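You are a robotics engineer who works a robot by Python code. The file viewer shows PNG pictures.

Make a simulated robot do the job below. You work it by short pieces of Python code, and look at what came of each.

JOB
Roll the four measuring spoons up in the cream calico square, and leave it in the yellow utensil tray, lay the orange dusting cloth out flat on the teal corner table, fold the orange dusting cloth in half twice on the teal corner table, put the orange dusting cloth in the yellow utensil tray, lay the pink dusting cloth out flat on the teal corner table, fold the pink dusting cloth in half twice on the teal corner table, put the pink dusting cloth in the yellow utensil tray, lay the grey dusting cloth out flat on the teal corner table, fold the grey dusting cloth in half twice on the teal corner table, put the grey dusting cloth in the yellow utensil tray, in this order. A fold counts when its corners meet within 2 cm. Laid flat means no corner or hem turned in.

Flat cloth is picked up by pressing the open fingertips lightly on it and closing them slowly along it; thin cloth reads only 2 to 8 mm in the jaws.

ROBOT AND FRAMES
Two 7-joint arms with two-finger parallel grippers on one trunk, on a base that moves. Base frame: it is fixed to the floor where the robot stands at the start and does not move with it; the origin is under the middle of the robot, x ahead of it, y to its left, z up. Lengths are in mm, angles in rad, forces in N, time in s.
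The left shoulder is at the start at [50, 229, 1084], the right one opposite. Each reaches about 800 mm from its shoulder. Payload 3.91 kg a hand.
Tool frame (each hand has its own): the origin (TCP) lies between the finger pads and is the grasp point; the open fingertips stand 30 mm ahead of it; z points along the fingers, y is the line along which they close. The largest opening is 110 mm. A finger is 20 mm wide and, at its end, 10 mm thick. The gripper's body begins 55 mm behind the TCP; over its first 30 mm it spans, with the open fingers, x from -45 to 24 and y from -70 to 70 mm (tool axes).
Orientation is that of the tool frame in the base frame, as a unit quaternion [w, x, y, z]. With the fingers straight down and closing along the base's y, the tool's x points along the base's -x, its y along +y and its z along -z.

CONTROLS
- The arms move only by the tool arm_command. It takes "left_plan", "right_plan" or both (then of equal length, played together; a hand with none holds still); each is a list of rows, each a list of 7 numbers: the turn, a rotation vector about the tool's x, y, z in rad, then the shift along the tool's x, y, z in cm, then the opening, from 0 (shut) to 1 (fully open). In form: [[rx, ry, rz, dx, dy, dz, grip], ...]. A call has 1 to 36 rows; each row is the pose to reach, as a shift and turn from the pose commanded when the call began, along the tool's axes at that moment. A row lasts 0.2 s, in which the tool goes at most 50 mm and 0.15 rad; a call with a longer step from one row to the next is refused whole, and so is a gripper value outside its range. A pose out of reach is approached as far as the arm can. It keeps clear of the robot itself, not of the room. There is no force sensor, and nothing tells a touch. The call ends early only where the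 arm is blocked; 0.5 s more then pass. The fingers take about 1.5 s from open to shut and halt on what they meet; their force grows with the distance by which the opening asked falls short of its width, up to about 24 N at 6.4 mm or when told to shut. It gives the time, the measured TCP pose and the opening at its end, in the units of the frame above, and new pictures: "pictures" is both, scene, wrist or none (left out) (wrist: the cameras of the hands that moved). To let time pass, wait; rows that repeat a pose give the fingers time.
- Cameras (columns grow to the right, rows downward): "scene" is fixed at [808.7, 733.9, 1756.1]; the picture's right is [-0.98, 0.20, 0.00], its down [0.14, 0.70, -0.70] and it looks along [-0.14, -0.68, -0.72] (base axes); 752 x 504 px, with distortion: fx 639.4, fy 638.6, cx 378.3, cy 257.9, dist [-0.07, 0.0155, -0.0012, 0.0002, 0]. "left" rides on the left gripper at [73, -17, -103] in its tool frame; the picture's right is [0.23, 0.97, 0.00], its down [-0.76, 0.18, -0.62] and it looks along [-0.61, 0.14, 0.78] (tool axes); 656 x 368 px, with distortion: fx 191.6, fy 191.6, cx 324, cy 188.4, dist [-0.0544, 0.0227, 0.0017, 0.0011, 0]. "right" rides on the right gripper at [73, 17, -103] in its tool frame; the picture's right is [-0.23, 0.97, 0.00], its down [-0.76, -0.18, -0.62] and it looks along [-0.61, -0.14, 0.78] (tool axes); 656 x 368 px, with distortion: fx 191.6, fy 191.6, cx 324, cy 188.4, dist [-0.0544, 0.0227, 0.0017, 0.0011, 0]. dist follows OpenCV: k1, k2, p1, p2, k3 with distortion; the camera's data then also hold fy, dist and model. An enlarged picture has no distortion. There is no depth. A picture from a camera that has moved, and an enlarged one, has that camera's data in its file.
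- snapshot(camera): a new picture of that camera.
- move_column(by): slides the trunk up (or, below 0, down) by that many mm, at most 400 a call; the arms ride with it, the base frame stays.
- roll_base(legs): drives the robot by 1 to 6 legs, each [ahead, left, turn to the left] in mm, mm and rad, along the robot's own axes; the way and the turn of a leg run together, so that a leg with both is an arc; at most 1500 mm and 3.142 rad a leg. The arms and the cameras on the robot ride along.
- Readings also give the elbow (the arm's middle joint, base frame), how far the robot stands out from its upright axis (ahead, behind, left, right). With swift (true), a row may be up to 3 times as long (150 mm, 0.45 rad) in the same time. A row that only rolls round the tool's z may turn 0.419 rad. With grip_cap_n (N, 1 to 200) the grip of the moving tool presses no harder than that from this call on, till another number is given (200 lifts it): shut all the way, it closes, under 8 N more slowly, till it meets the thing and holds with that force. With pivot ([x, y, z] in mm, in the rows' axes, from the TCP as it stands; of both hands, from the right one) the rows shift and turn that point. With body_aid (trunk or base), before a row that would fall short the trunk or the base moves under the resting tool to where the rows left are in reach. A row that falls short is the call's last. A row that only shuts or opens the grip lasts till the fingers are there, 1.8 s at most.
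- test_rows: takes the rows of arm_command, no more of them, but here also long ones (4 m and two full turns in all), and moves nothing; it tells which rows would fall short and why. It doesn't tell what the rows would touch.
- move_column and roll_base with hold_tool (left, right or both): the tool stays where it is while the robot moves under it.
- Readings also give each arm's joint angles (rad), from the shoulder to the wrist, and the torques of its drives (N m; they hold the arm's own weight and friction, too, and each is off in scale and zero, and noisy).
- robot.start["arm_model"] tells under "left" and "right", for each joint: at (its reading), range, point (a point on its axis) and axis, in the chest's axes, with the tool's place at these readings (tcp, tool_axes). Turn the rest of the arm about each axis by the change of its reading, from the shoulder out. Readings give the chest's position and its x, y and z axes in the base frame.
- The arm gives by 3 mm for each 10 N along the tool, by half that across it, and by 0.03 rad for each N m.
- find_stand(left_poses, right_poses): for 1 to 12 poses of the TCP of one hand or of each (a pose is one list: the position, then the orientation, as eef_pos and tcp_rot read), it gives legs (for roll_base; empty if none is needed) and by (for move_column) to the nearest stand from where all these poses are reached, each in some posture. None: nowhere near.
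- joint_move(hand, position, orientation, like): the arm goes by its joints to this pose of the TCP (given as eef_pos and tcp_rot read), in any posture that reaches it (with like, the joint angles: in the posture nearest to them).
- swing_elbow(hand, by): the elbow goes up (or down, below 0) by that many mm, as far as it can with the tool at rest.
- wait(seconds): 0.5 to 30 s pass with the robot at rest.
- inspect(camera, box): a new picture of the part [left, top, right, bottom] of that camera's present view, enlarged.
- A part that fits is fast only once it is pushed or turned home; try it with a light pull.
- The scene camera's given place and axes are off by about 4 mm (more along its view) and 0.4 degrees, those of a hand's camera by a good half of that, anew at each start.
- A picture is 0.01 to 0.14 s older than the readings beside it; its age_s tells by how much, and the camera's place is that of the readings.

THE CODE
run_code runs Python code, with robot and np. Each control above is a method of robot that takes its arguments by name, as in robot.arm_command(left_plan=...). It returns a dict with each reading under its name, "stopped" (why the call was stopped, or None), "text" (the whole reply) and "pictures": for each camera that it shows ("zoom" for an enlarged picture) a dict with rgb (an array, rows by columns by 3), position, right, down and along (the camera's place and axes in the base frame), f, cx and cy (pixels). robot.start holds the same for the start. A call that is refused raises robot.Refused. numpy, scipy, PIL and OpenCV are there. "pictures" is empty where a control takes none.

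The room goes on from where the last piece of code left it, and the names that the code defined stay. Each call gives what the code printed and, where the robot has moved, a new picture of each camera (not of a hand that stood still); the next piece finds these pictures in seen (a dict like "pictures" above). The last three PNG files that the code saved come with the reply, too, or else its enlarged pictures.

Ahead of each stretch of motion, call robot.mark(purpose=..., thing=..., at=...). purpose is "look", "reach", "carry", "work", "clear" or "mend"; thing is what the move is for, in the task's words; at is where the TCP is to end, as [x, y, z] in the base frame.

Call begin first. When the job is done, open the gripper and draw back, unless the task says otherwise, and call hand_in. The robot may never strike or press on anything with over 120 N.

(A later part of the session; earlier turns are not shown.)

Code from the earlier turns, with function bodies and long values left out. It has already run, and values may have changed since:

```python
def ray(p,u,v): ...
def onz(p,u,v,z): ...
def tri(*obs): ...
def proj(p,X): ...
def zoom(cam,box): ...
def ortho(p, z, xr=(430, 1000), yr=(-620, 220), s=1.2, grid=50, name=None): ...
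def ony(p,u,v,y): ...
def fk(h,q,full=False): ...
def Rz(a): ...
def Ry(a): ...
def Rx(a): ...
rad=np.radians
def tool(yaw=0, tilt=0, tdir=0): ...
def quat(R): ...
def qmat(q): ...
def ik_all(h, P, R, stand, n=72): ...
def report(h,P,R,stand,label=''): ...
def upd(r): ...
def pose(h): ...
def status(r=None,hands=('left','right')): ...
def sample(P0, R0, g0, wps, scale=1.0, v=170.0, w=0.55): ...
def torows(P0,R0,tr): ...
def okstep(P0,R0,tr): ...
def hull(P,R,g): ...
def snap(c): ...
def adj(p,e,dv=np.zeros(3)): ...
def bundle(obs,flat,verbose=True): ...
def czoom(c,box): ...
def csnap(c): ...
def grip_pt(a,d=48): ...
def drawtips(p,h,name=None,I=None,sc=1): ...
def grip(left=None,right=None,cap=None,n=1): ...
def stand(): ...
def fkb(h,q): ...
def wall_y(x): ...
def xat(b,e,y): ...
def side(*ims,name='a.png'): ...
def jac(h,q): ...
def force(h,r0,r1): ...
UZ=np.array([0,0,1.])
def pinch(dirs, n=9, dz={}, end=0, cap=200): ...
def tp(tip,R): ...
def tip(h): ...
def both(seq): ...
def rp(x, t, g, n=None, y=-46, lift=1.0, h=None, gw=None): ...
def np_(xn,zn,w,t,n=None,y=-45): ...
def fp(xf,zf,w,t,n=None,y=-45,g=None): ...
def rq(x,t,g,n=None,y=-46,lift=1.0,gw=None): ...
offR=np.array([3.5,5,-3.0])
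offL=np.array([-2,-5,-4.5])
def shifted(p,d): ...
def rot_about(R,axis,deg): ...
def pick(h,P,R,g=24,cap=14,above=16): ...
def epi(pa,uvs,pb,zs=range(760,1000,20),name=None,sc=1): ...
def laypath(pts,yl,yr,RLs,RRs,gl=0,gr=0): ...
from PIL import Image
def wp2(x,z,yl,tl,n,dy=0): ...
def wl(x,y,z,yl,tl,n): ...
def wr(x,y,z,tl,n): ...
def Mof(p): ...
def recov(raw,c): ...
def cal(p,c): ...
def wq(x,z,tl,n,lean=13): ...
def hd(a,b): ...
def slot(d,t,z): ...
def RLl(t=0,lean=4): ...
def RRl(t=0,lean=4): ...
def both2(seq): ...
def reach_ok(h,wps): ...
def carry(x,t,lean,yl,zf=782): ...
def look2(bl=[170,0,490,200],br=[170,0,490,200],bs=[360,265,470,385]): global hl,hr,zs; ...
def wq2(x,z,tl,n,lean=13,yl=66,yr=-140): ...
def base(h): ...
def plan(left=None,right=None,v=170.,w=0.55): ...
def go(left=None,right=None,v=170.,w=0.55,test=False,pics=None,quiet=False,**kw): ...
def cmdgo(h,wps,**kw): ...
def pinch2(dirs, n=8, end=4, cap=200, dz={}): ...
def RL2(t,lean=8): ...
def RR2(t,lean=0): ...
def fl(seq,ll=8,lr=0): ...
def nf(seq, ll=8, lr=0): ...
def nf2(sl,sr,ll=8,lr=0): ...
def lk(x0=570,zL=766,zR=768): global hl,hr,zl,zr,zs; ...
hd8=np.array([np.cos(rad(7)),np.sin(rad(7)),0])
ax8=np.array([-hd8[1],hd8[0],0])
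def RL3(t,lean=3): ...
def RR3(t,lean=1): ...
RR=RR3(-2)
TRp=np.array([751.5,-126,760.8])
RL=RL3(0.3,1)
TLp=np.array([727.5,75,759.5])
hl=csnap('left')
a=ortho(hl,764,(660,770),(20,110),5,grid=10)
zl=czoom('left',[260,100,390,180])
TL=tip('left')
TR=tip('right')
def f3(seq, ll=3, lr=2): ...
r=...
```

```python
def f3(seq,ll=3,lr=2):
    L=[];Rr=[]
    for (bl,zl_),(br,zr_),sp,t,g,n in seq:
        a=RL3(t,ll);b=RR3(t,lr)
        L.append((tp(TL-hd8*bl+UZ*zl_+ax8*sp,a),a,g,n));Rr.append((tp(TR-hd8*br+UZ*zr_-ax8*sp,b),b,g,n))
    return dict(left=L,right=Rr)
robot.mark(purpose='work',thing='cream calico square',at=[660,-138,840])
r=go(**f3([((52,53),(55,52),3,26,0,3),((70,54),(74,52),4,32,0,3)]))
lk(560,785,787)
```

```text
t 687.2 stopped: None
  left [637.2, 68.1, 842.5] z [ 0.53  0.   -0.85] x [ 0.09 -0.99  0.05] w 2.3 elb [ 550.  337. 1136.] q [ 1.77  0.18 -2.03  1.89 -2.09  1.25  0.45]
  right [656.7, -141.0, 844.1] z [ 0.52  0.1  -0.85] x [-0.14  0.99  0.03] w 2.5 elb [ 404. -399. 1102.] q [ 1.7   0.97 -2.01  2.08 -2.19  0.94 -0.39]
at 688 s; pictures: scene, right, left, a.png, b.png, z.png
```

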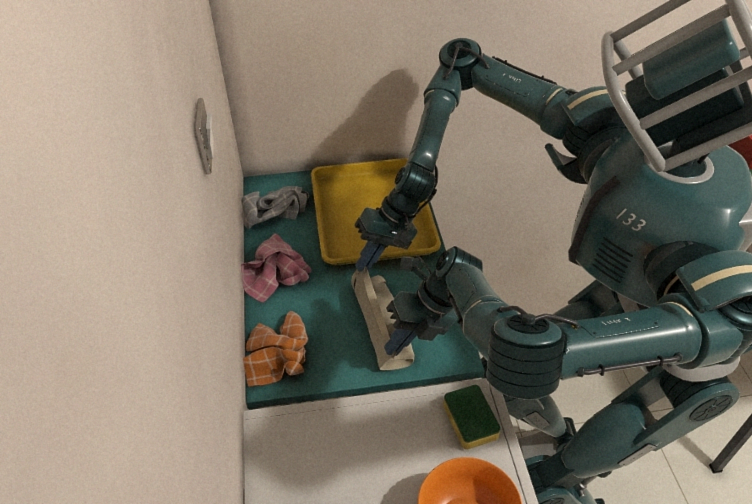

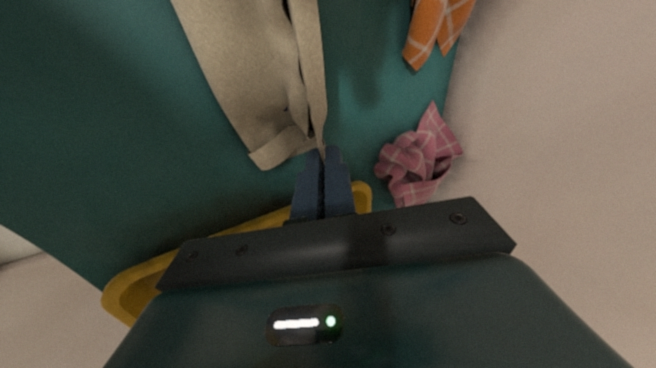

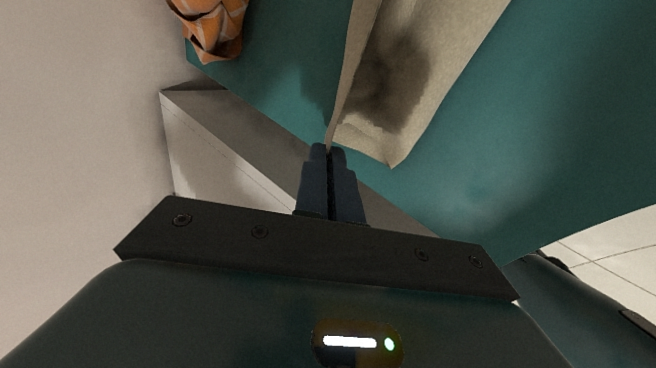

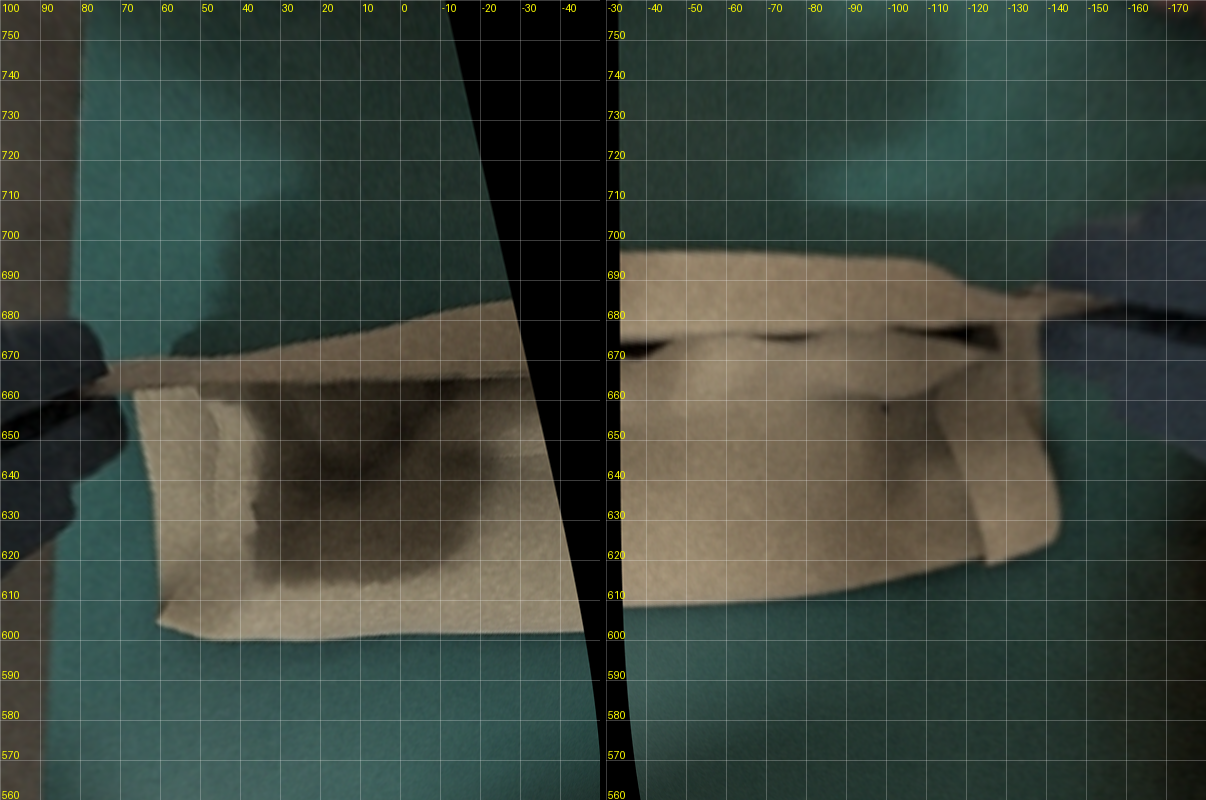

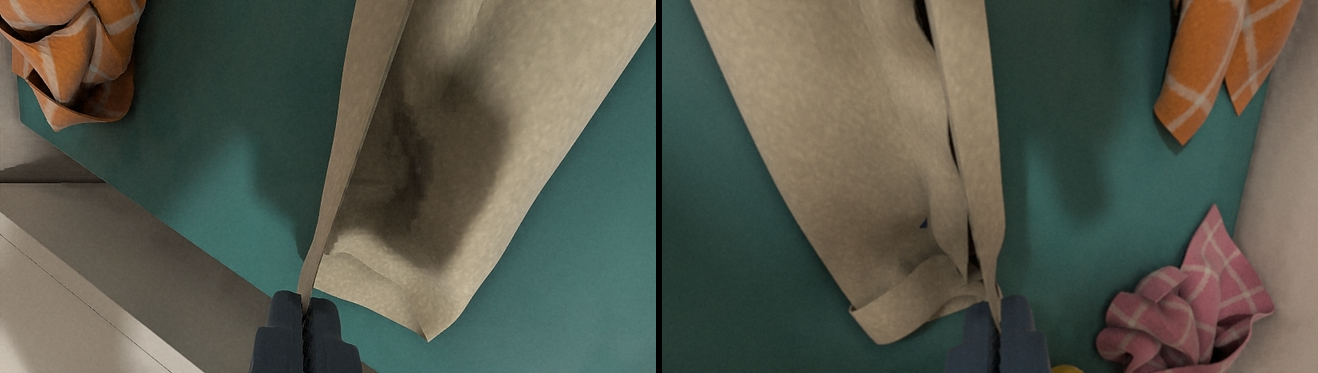

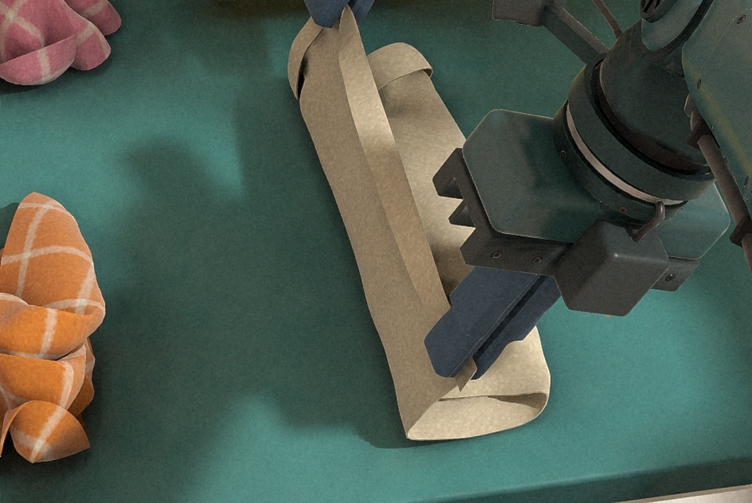

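```python
W=f3([((88,49),(92,47),5,36,0,3),((106,40),(110,38),5,40,0,3)])
if go(**W,test=True): r=go(**W)
lk(550,790,792)
```

```text
left rows 6 min tip z 797 body z 822 max x 664 y -34..120
right rows 6 min tip z 797 body z 823 max x 687 y -213..-57
every row is in reach
t 689.2 stopped: None
  left [597.1, 64.3, 826.2] z [ 0.64  0.02 -0.77] x [ 0.09 -1.    0.04] w 2.3 elb [ 552.  305. 1128.] q [ 1.74  0.08 -2.1   2.01 -2.27  1.4   0.72]
  right [616.9, -146.5, 827.1] z [ 0.63  0.11 -0.77] x [-0.15  0.99  0.03] w 2.5 elb [ 372. -420. 1080.] q [ 1.6   1.1  -2.05  2.27 -2.59  0.94 -0.17]
at 689 s; pictures: scene, right, left, a.png, b.png, z.png
```

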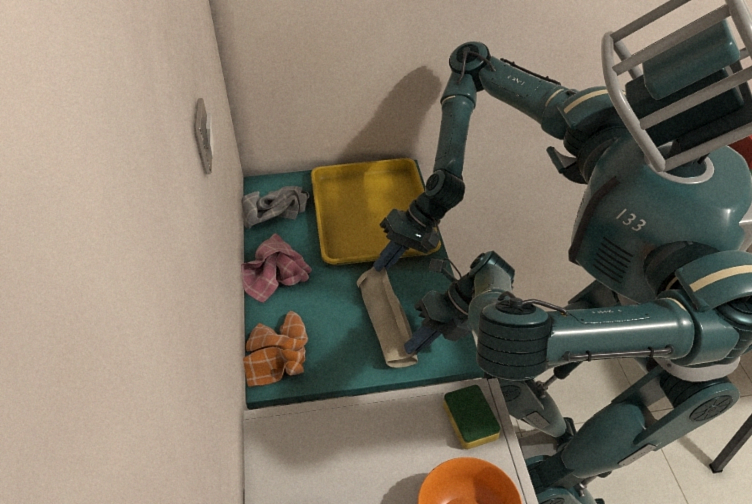

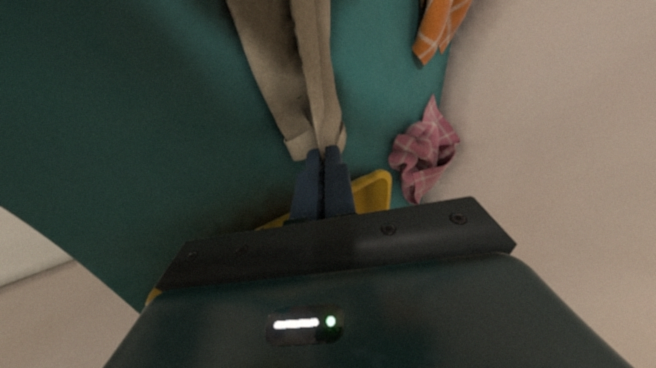

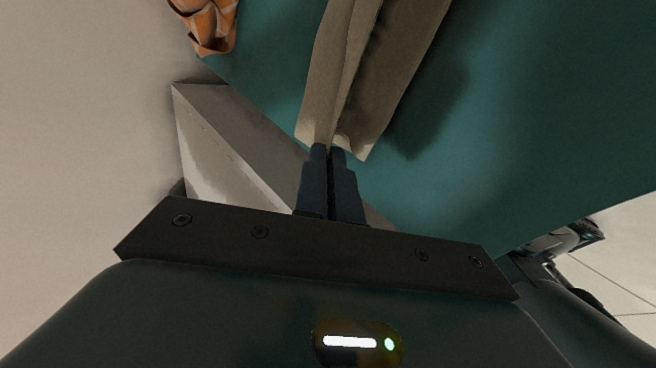

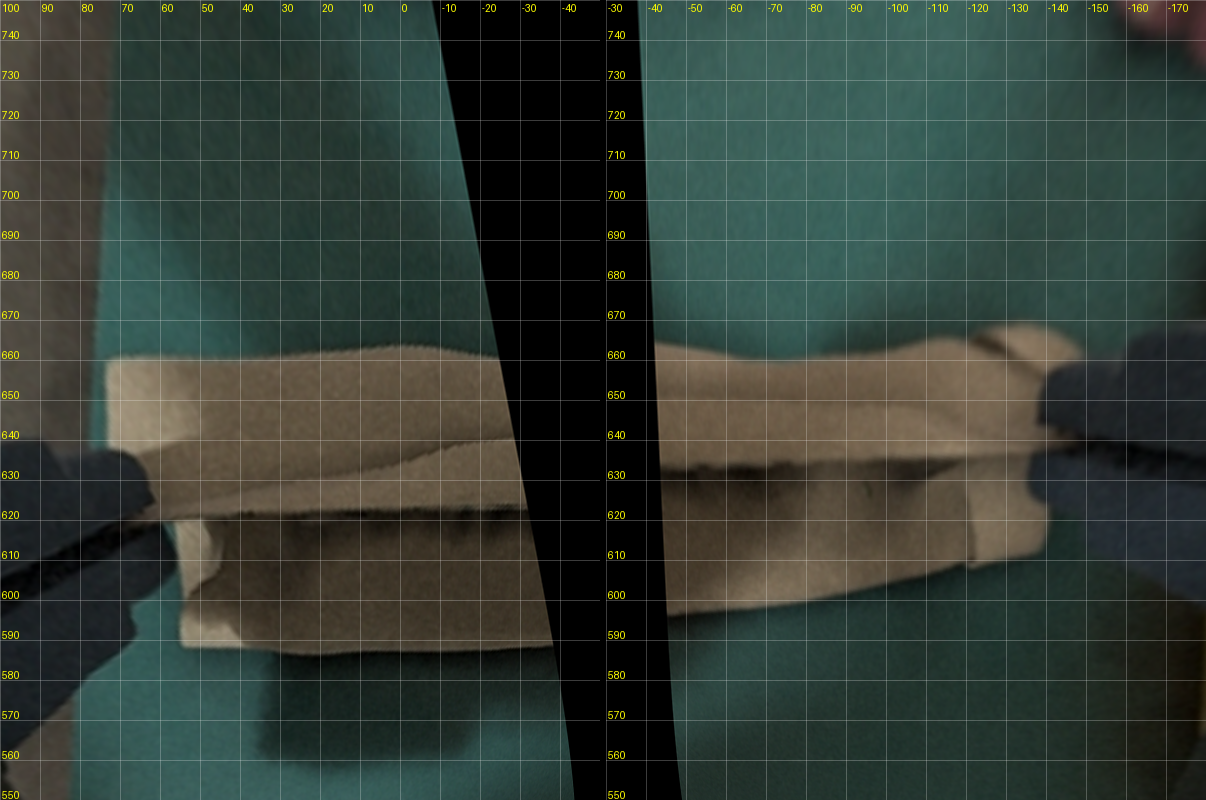

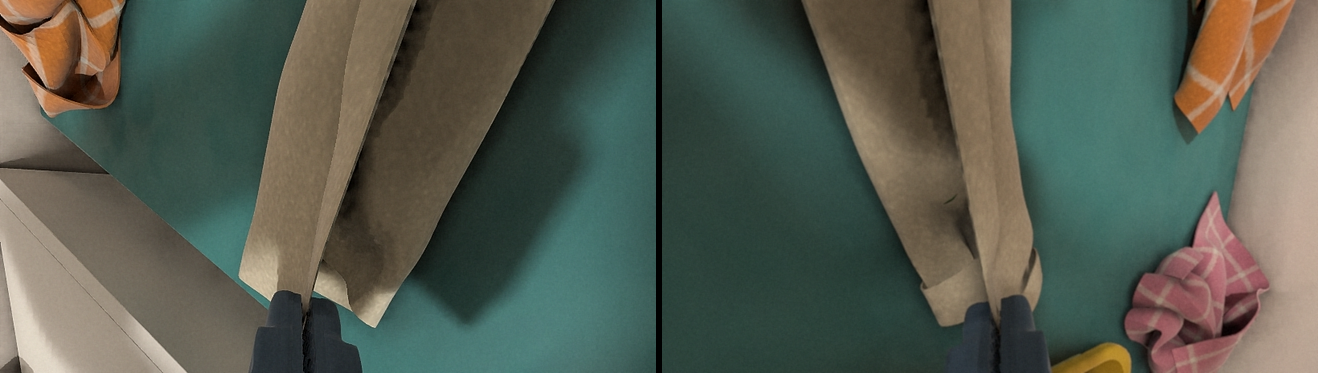

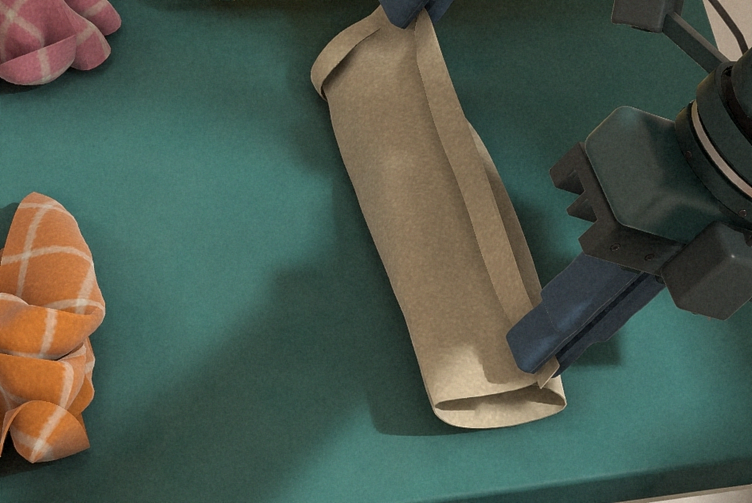

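```python
W=f3([((116,34),(119,33),5,40,0,2),((122,29),(125,28),5,40,0,2)])
r=go(**W)
robot.mark(purpose='clear',thing='cream calico square',at=[600,-150,850])
W=f3([((122,29),(125,28),5,40,15,2),((134,34),(137,33),5,38,22,2),((140,52),(143,52),5,28,40,3),((115,62),(120,62),0,8,80,5)])
if go(**W,test=True): r=go(**W,grip_cap_n=200)
lk(530,785,787)
```

```text
t 690.5 stopped: None
  left [582.0, 62.4, 815.2] z [ 0.64  0.02 -0.77] x [ 0.09 -1.    0.04] w 2.3 elb [ 553.  297. 1119.] q [ 1.71  0.05 -2.12  2.03 -2.3   1.43  0.77]
  right [602.5, -148.3, 816.8] z [ 0.63  0.11 -0.77] x [-0.15  0.99  0.03] w 2.5 elb [ 364. -423. 1073.] q [ 1.56  1.12 -2.05  2.3  -2.66  0.95 -0.14]
left rows 12 min tip z 781 body z 811 max x 669 y -37..118
right rows 12 min tip z 783 body z 813 max x 689 y -216..-51
every row is in reach
t 694.0 stopped: None
  left [604.3, 60.6, 855.3] z [ 0.14 -0.04 -0.99] x [ 0.11 -0.99  0.05] w 80.0 elb [ 550.  357. 1122.] q [ 1.71  0.25 -1.85  1.78 -1.63  1.26  0.13]
  right [621.3, -140.8, 858.6] z [ 0.13  0.05 -0.99] x [-0.13  0.99  0.04] w 79.8 elb [ 422. -383. 1125.] q [ 1.8   0.89 -1.98  1.96 -1.61  1.19 -0.67]
at 694 s; pictures: scene, right, left, a.png, b.png, z.png
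```

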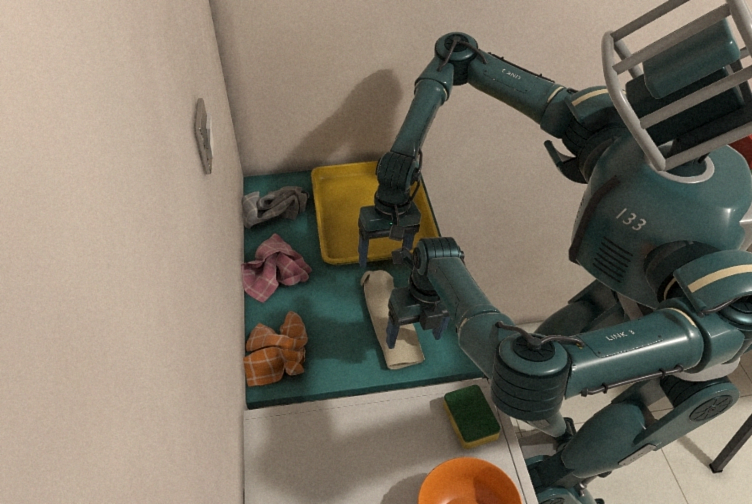

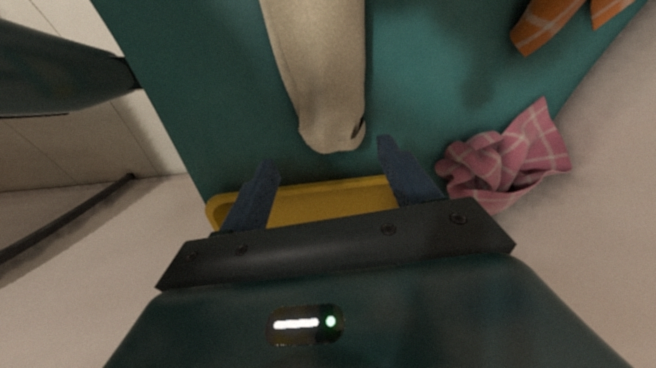

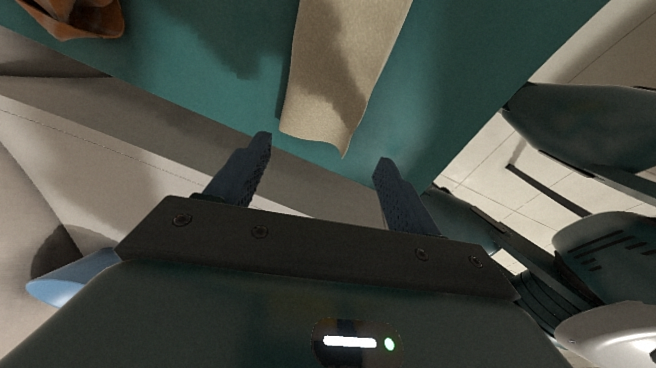

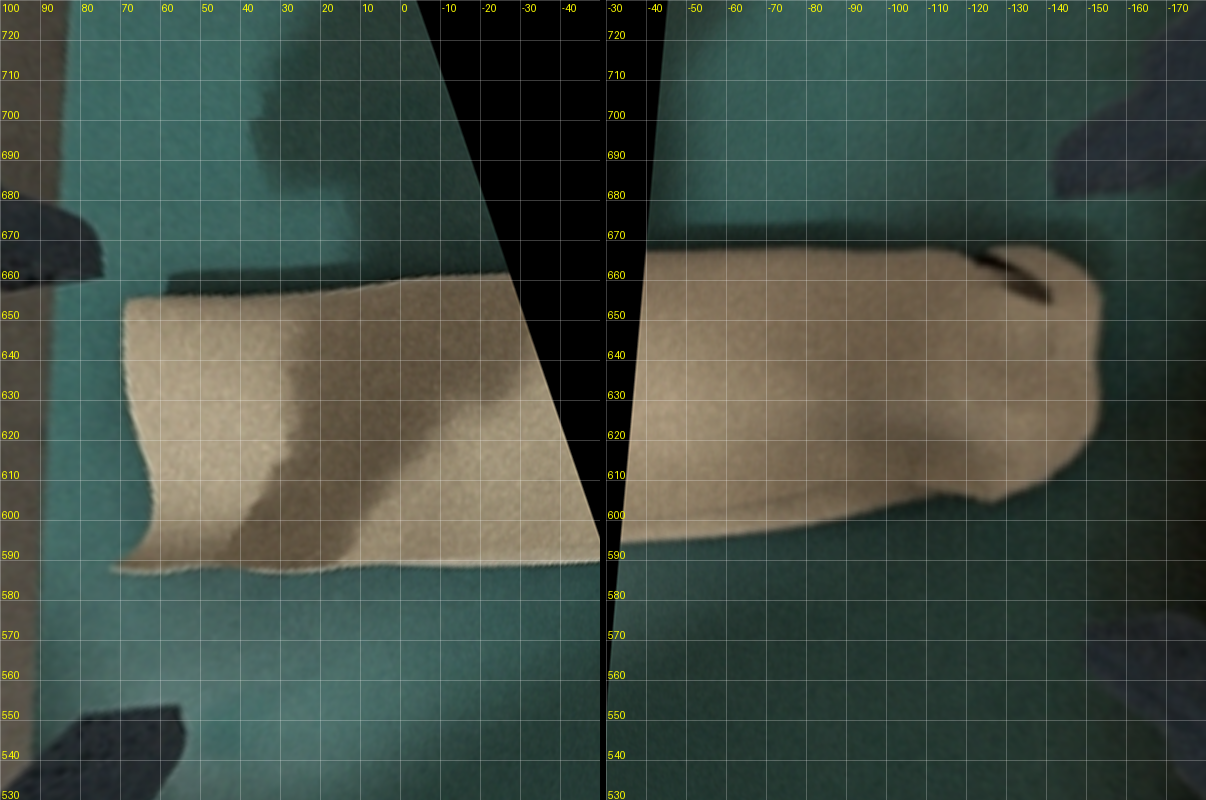

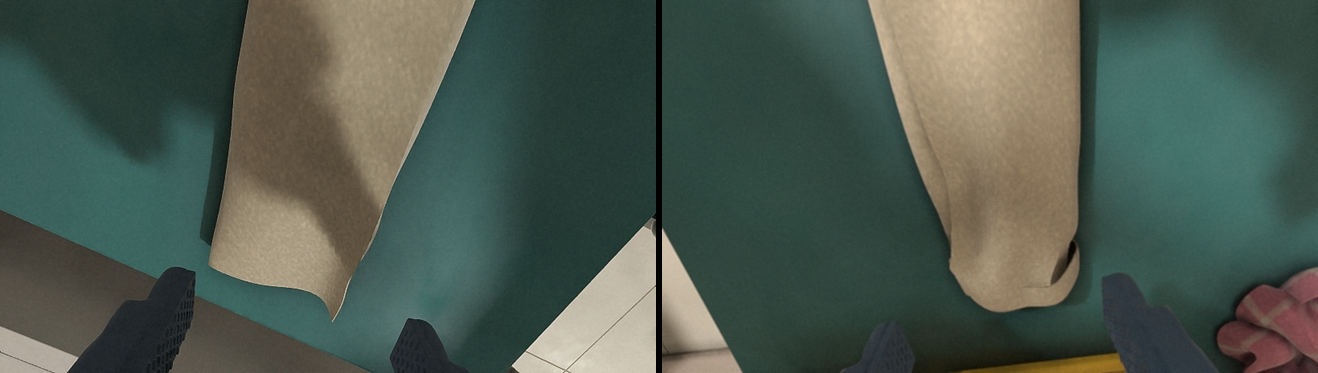

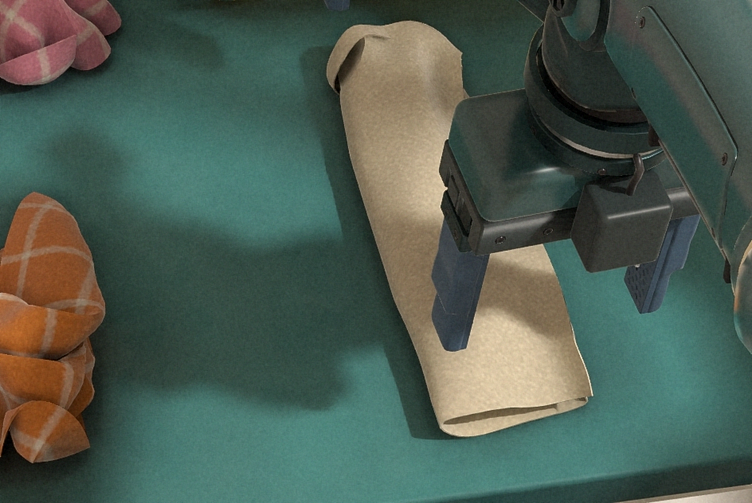

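```python
zs1=czoom('scene',[378,348,432,378]);zs2=czoom('scene',[350,264,404,294]);side(zs1['rgb'],zs2['rgb'],name='z.png')
zl=czoom('left',[255,80,385,170]);zr=czoom('right',[270,80,400,170]);side(zl['rgb'],zr['rgb'],name='b.png')
s=czoom('scene',[300,150,480,390])
ortho(s,772,(450,760),(-540,110),1.8,grid=50,name='a.png')
```

```text
at 694 s; pictures: z.png, b.png, a.png
```

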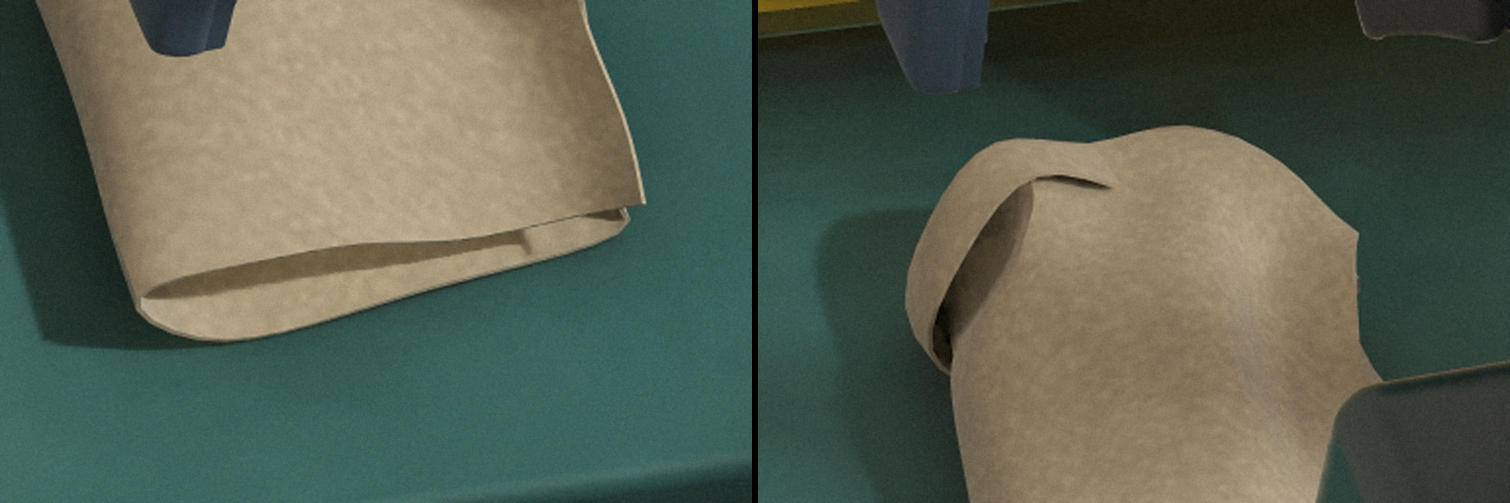

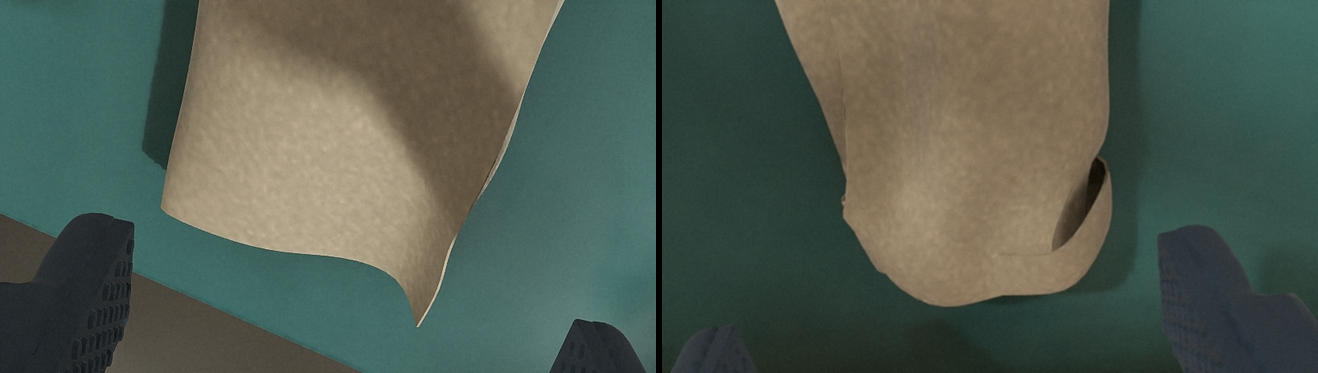

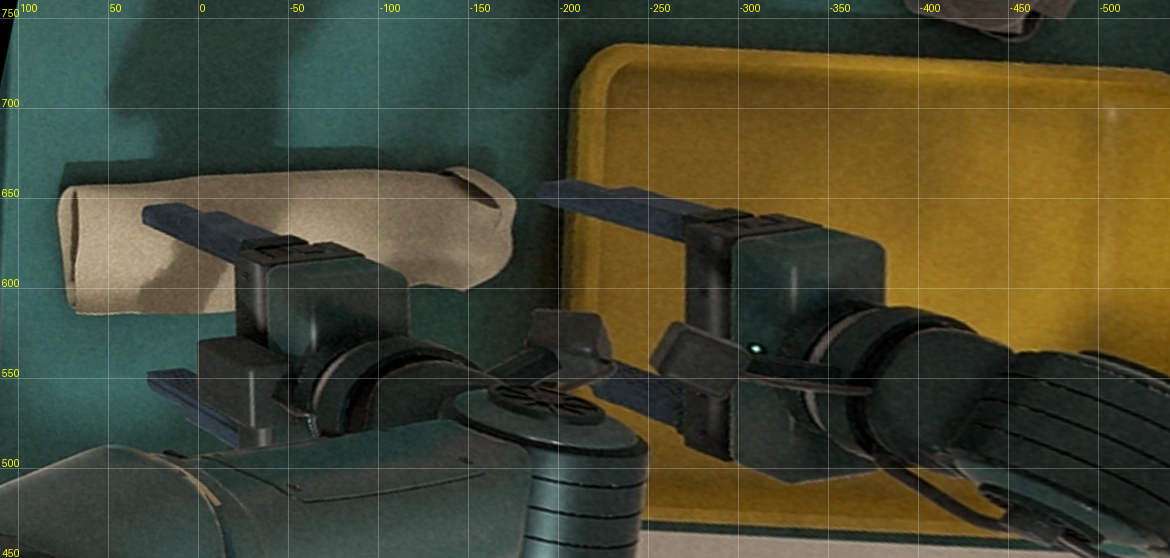

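```python
print('L tail corner',tri((zl,418,326),(shifted(zs1,offL),645,203)))
print('L far corner',tri((zl,162,207),(shifted(zs1,offL),140,297)))
print('L bottom',[np.round(onz(shifted(zs1,offL),u,v,764)) for u,v in((225,340),(420,288),(600,240))])
print('R cuff',tri((zr,338,254),(shifted(zs2,offR),354,186)))
print('R tail corner',tri((zr,181,213),(shifted(zs2,offR),599,235)))
print('R cuff low',tri((zr,440,160),(shifted(zs2,offR),188,368)))
print('R top end',tri((zr,285,305),(shifted(zs2,offR),430,127)))
def carry_wps():
    L=[];Rr=[]
    for (pl,tl,ll),(pr,tr,lr),n in CW:
        a=RLl(tl,ll);b=RRl(tr,lr)
        L.append((tp(pl,a),a,0,n));Rr.append((tp(pr,b),b,0,n))
    return dict(left=L,right=Rr)
CW=[(((620,52,800),0,16),((632,-134,800),0,2),4),(((610,30,850),5,18),((620,-156,850),5,2),4),(((580,-100,858),15,27),((580,-286,858),15,2),6),(((556,-228,840),22,33),((550,-414,838),22,2),6),(((552,-232,783),25,34),((545,-420,778),25,2),5)]
go(**carry_wps(),test=True)
```

```text
L tail corner (array([587.06152426,  73.48479401, 781.98082686]), [0.3, 0.3])
L far corner (array([655.77446513,  71.24443022, 777.49319747]), [0.5, 0.5])
L bottom [array([644.,  71., 764.]), array([616.,  69., 764.]), array([591.,  66., 764.])]
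R cuff (array([ 640.06219403, -140.15856427,  789.42351535]), [0.9, 0.9])
R tail corner (array([ 605.13461309, -126.97622334,  784.413693  ]), [0.1, 0.1])
R cuff low (array([ 669.03519912, -125.77045326,  772.49702015]), [2.0, 2.0])
R top end (array([ 626.07144059, -152.82440214,  785.93754455]), [1.0, 1.0])
left rows 25 min tip z 774 body z 794 max x 695 y -241..143
right rows 25 min tip z 773 body z 824 max x 703 y -470..-44
every row is in reach
at 694 s; pictures: scene
```

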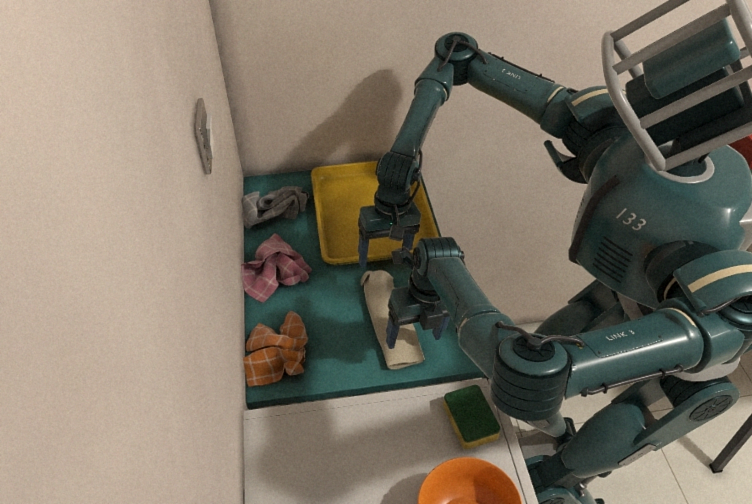

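```python
RLg=rot_about(RLl(0,16),UZ,4);RRg=rot_about(RRl(0,2),UZ,4)
robot.mark(purpose='reach',thing='cream calico square',at=[638,-133,796])
r=go(left=[(tp([621,61,795],RLg),RLg,88,4),(tp([622,60,767],RLg),RLg,88,4)],right=[(tp([637,-134,797],RRg),RRg,88,4),(tp([638,-134,766],RRg),RRg,88,4)])
r=go(left=[(tp([622,58,767],RLg),RLg,42,6)],right=[(tp([637,-132.5,766],RRg),RRg,42,6)],grip_cap_n=3)
zl=czoom('left',[220,0,440,185]);zr=czoom('right',[210,0,430,185]);side(zl['rgb'],zr['rgb'],name='b.png')
zs=czoom('scene',[335,255,450,380]);Image.fromarray(zs['rgb']).save('z.png')
```

```text
t 696.1 stopped: None
  left [620.9, 68.3, 795.2] z [ 0.   -0.27 -0.96] x [ 0.01 -0.96  0.27] w 88.1 elb [ 542.  397. 1064.] q [ 1.52  0.38 -1.85  1.69 -1.59  1.01 -0.22]
  right [638.1, -134.4, 796.2] z [-0.    0.04 -1.  ] x [-0.01  1.    0.04] w 87.6 elb [ 457. -352. 1099.] q [ 1.67  0.74 -2.02  1.74 -1.53  1.16 -0.66]
t 708.7 stopped: None
  left [621.0, 66.3, 795.3] z [-0.   -0.27 -0.96] x [ 0.01 -0.96  0.27] w 41.4 elb [ 543.  395. 1064.] q [ 1.52  0.38 -1.84  1.68 -1.58  1.02 -0.22]
  right [636.9, -132.7, 796.1] z [-0.    0.04 -1.  ] x [-0.01  1.    0.04] w 42.1 elb [ 457. -352. 1099.] q [ 1.67  0.74 -2.02  1.74 -1.54  1.16 -0.65]
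at 709 s; pictures: scene, right, left, b.png, z.png
```

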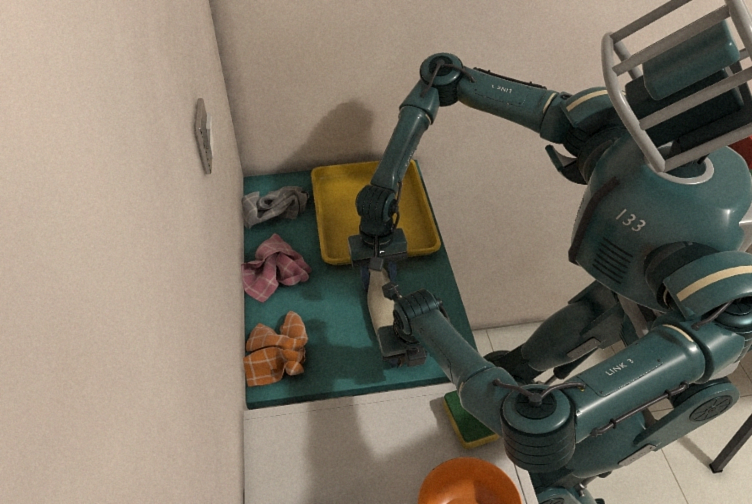

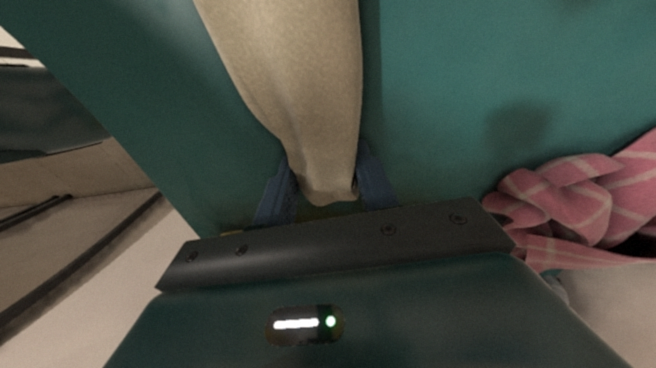

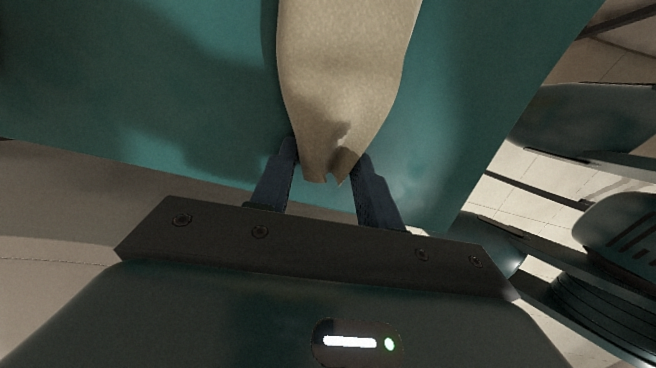

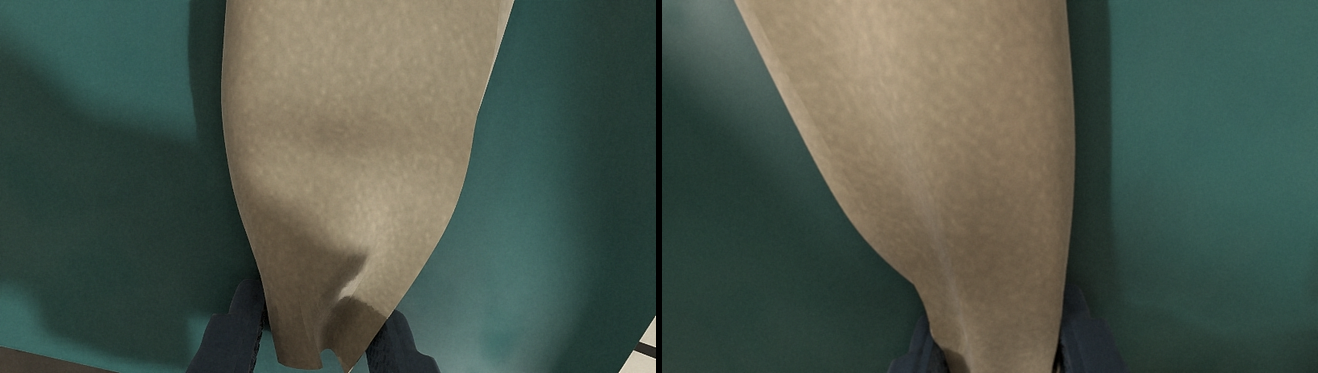

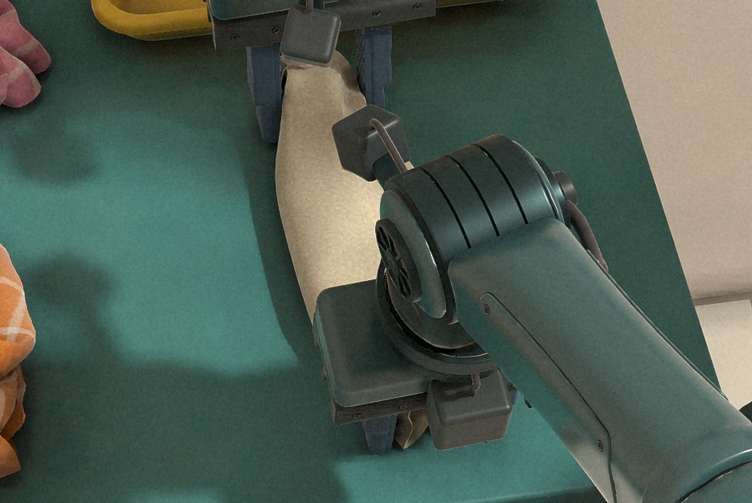

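```python
r=go(left=[(tp([622,56.5,767.3],RLg),RLg,18,2)],right=[(tp([637,-131,766.3],RRg),RRg,18,2)],grip_cap_n=3)
r=go(left=[(tp([622,55,767.6],RLg),RLg,0,2)],right=[(tp([637,-130,766.6],RRg),RRg,0,2)],grip_cap_n=3)
zl=czoom('left',[220,0,440,185]);zr=czoom('right',[210,0,430,185]);side(zl['rgb'],zr['rgb'],name='b.png')
zs=czoom('scene',[335,255,450,380]);Image.fromarray(zs['rgb']).save('z.png')
```

```text
t 710.9 stopped: None
  left [621.3, 64.5, 795.4] z [-0.   -0.27 -0.96] x [ 0.01 -0.96  0.27] w 16.8 elb [ 543.  393. 1063.] q [ 1.52  0.37 -1.84  1.67 -1.58  1.02 -0.22]
  right [636.9, -131.4, 797.0] z [-0.    0.04 -1.  ] x [-0.01  1.    0.04] w 17.2 elb [ 457. -352. 1099.] q [ 1.67  0.74 -2.02  1.74 -1.54  1.16 -0.65]
t 713.0 stopped: None
  left [620.7, 63.5, 796.5] z [-0.   -0.27 -0.96] x [ 0.01 -0.96  0.27] w 4.1 elb [ 544.  393. 1064.] q [ 1.52  0.37 -1.84  1.68 -1.58  1.02 -0.22]
  right [637.1, -130.5, 797.3] z [-0.    0.04 -1.  ] x [-0.01  1.    0.04] w 17.0 elb [ 458. -351. 1099.] q [ 1.67  0.74 -2.02  1.74 -1.54  1.16 -0.65]
at 713 s; pictures: scene, right, left, b.png, z.png
```

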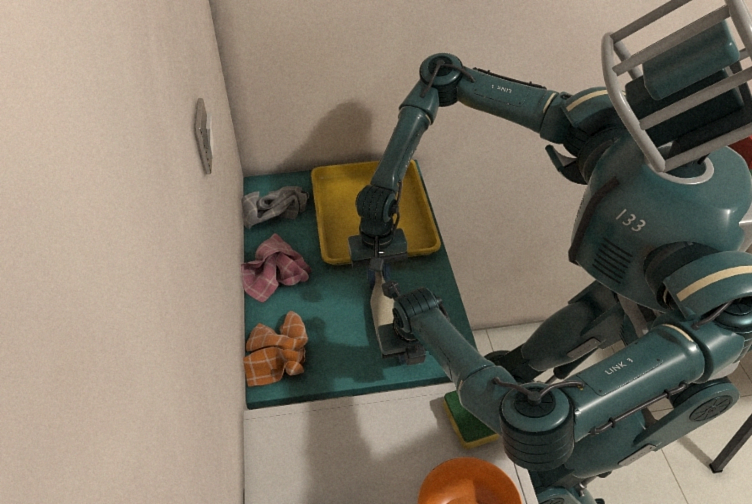

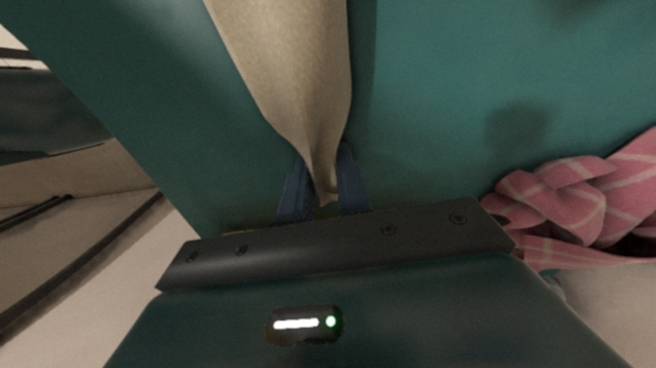

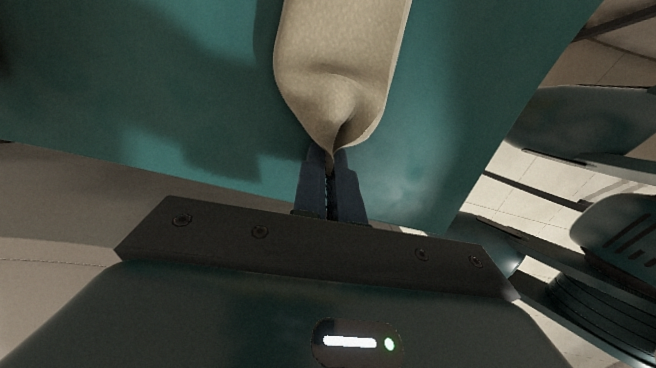

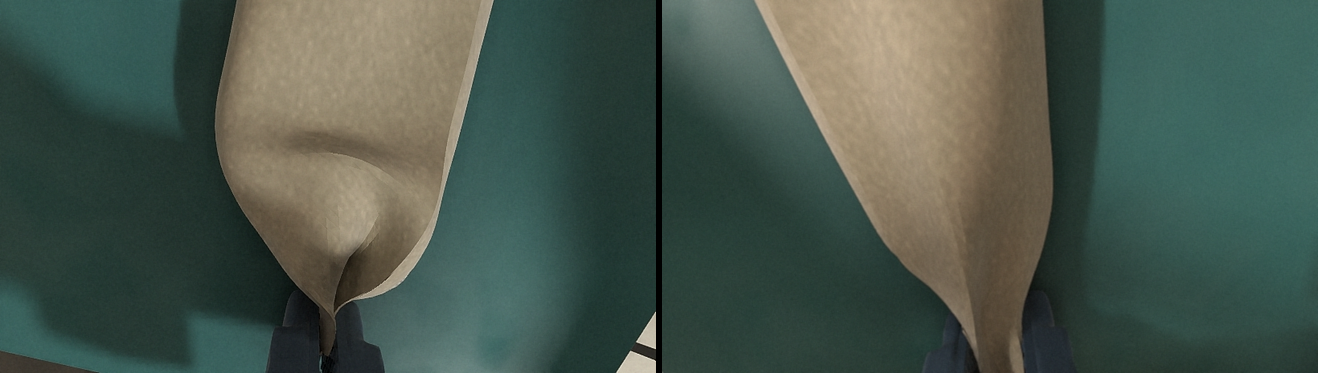

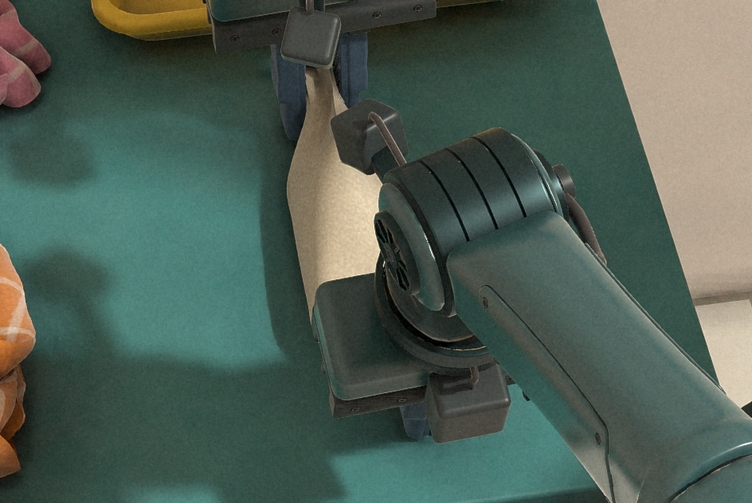

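```python
robot.mark(purpose='carry',thing='rolled cream calico square with the measuring spoons',at=[540,-420,806])
CW=[(((621,53,790),0,17),((635,-129.5,789),0,2),3),(((612,38,830),4,19),((622,-143,828),4,2),4)]
r=go(**carry_wps())
zl=czoom('left',[220,0,440,185]);zr=czoom('right',[210,0,430,185]);side(zl['rgb'],zr['rgb'],name='b.png')
zs=czoom('scene',[335,235,450,360]);Image.fromarray(zs['rgb']).save('z.png')
CW=[(((590,-60,848),12,25),((594,-242,846),12,2),5),(((562,-205,840),20,32),((556,-387,838),20,2),6),(((556,-237,815),23,34),((547,-419,812),23,2),3)]
go(**carry_wps(),test=True)
```

```text
t 714.8 stopped: None
  left [610.0, 47.9, 858.0] z [ 0.04 -0.33 -0.94] x [-0.08 -0.94  0.32] w 3.9 elb [ 542.  400. 1092.] q [ 1.61  0.39 -1.77  1.79 -1.57  1.05 -0.21]
  right [619.9, -143.3, 857.8] z [ 0.07  0.03 -1.  ] x [0.06 1.   0.03] w 14.5 elb [ 428. -378. 1125.] q [ 1.8   0.86 -1.98  1.92 -1.55  1.24 -0.52]
left rows 14 min tip z 806 body z 829 max x 678 y -246..128
right rows 14 min tip z 808 body z 861 max x 682 y -470..-64
every row is in reach
at 715 s; pictures: scene, right, left, b.png, z.png
```

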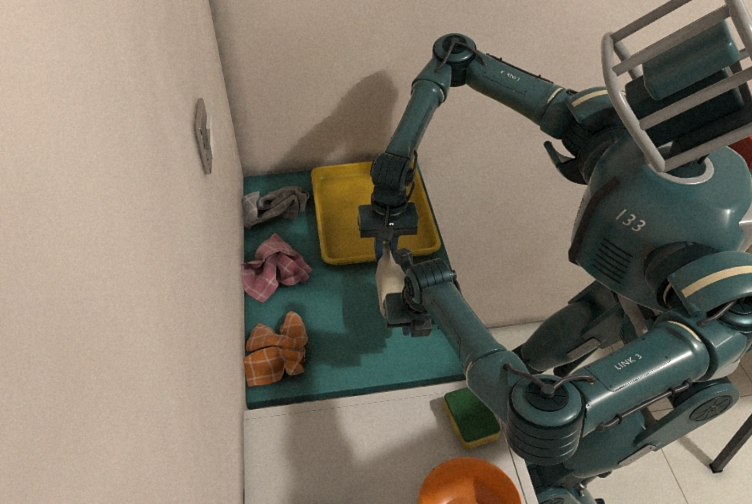

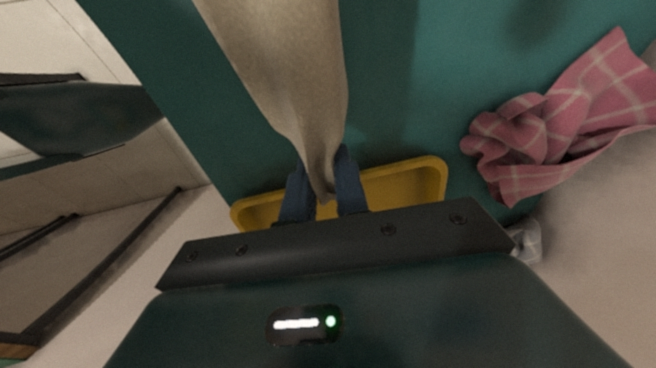

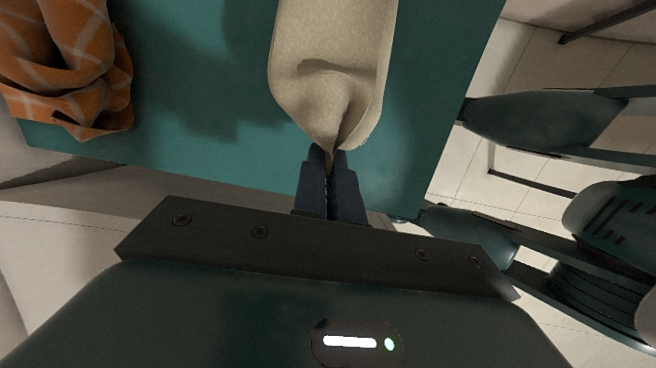

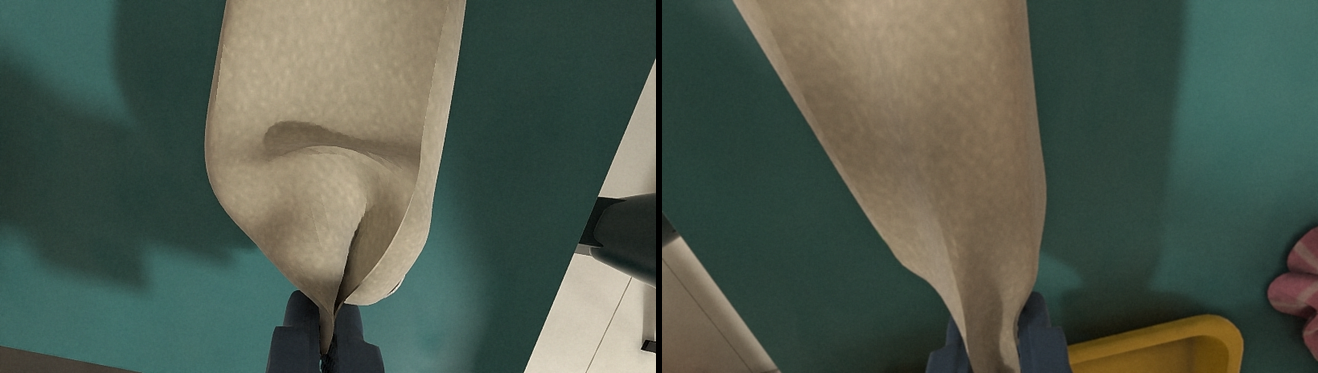

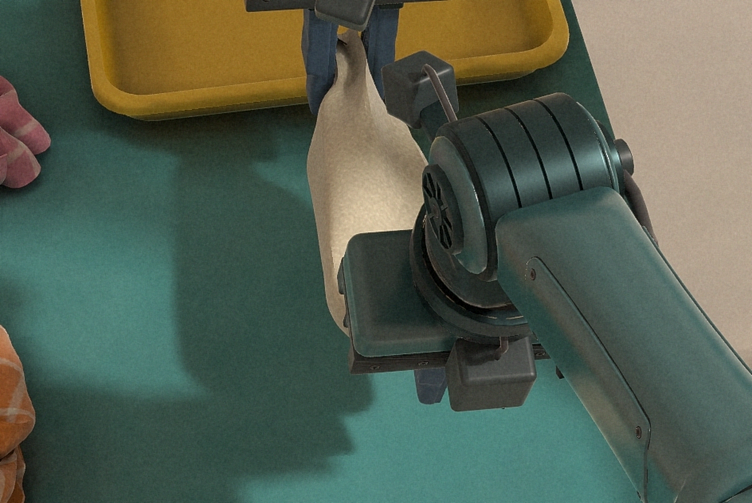

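```python
r=go(**carry_wps())
zl=czoom('left',[200,0,460,200]);zr=czoom('right',[190,0,450,200]);side(zl['rgb'],zr['rgb'],name='b.png')
zs=czoom('scene',[320,150,460,290]);Image.fromarray(zs['rgb']).save('z.png')
```

```text
t 718.1 stopped: None
  left [545.7, -219.4, 837.7] z [ 0.29 -0.58 -0.76] x [-0.27 -0.82  0.51] w 3.9 elb [ 524.  180. 1056.] q [ 1.49 -0.34 -1.83  1.36 -2.16  0.82  0.28]
  right [534.4, -418.9, 839.6] z [ 0.39  0.01 -0.92] x [0.04 1.   0.03] w 13.8 elb [ 164. -449. 1056.] q [ 1.91  1.81 -2.08  1.98 -1.77  1.04 -1.35]
at 718 s; pictures: scene, right, left, b.png, z.png
```

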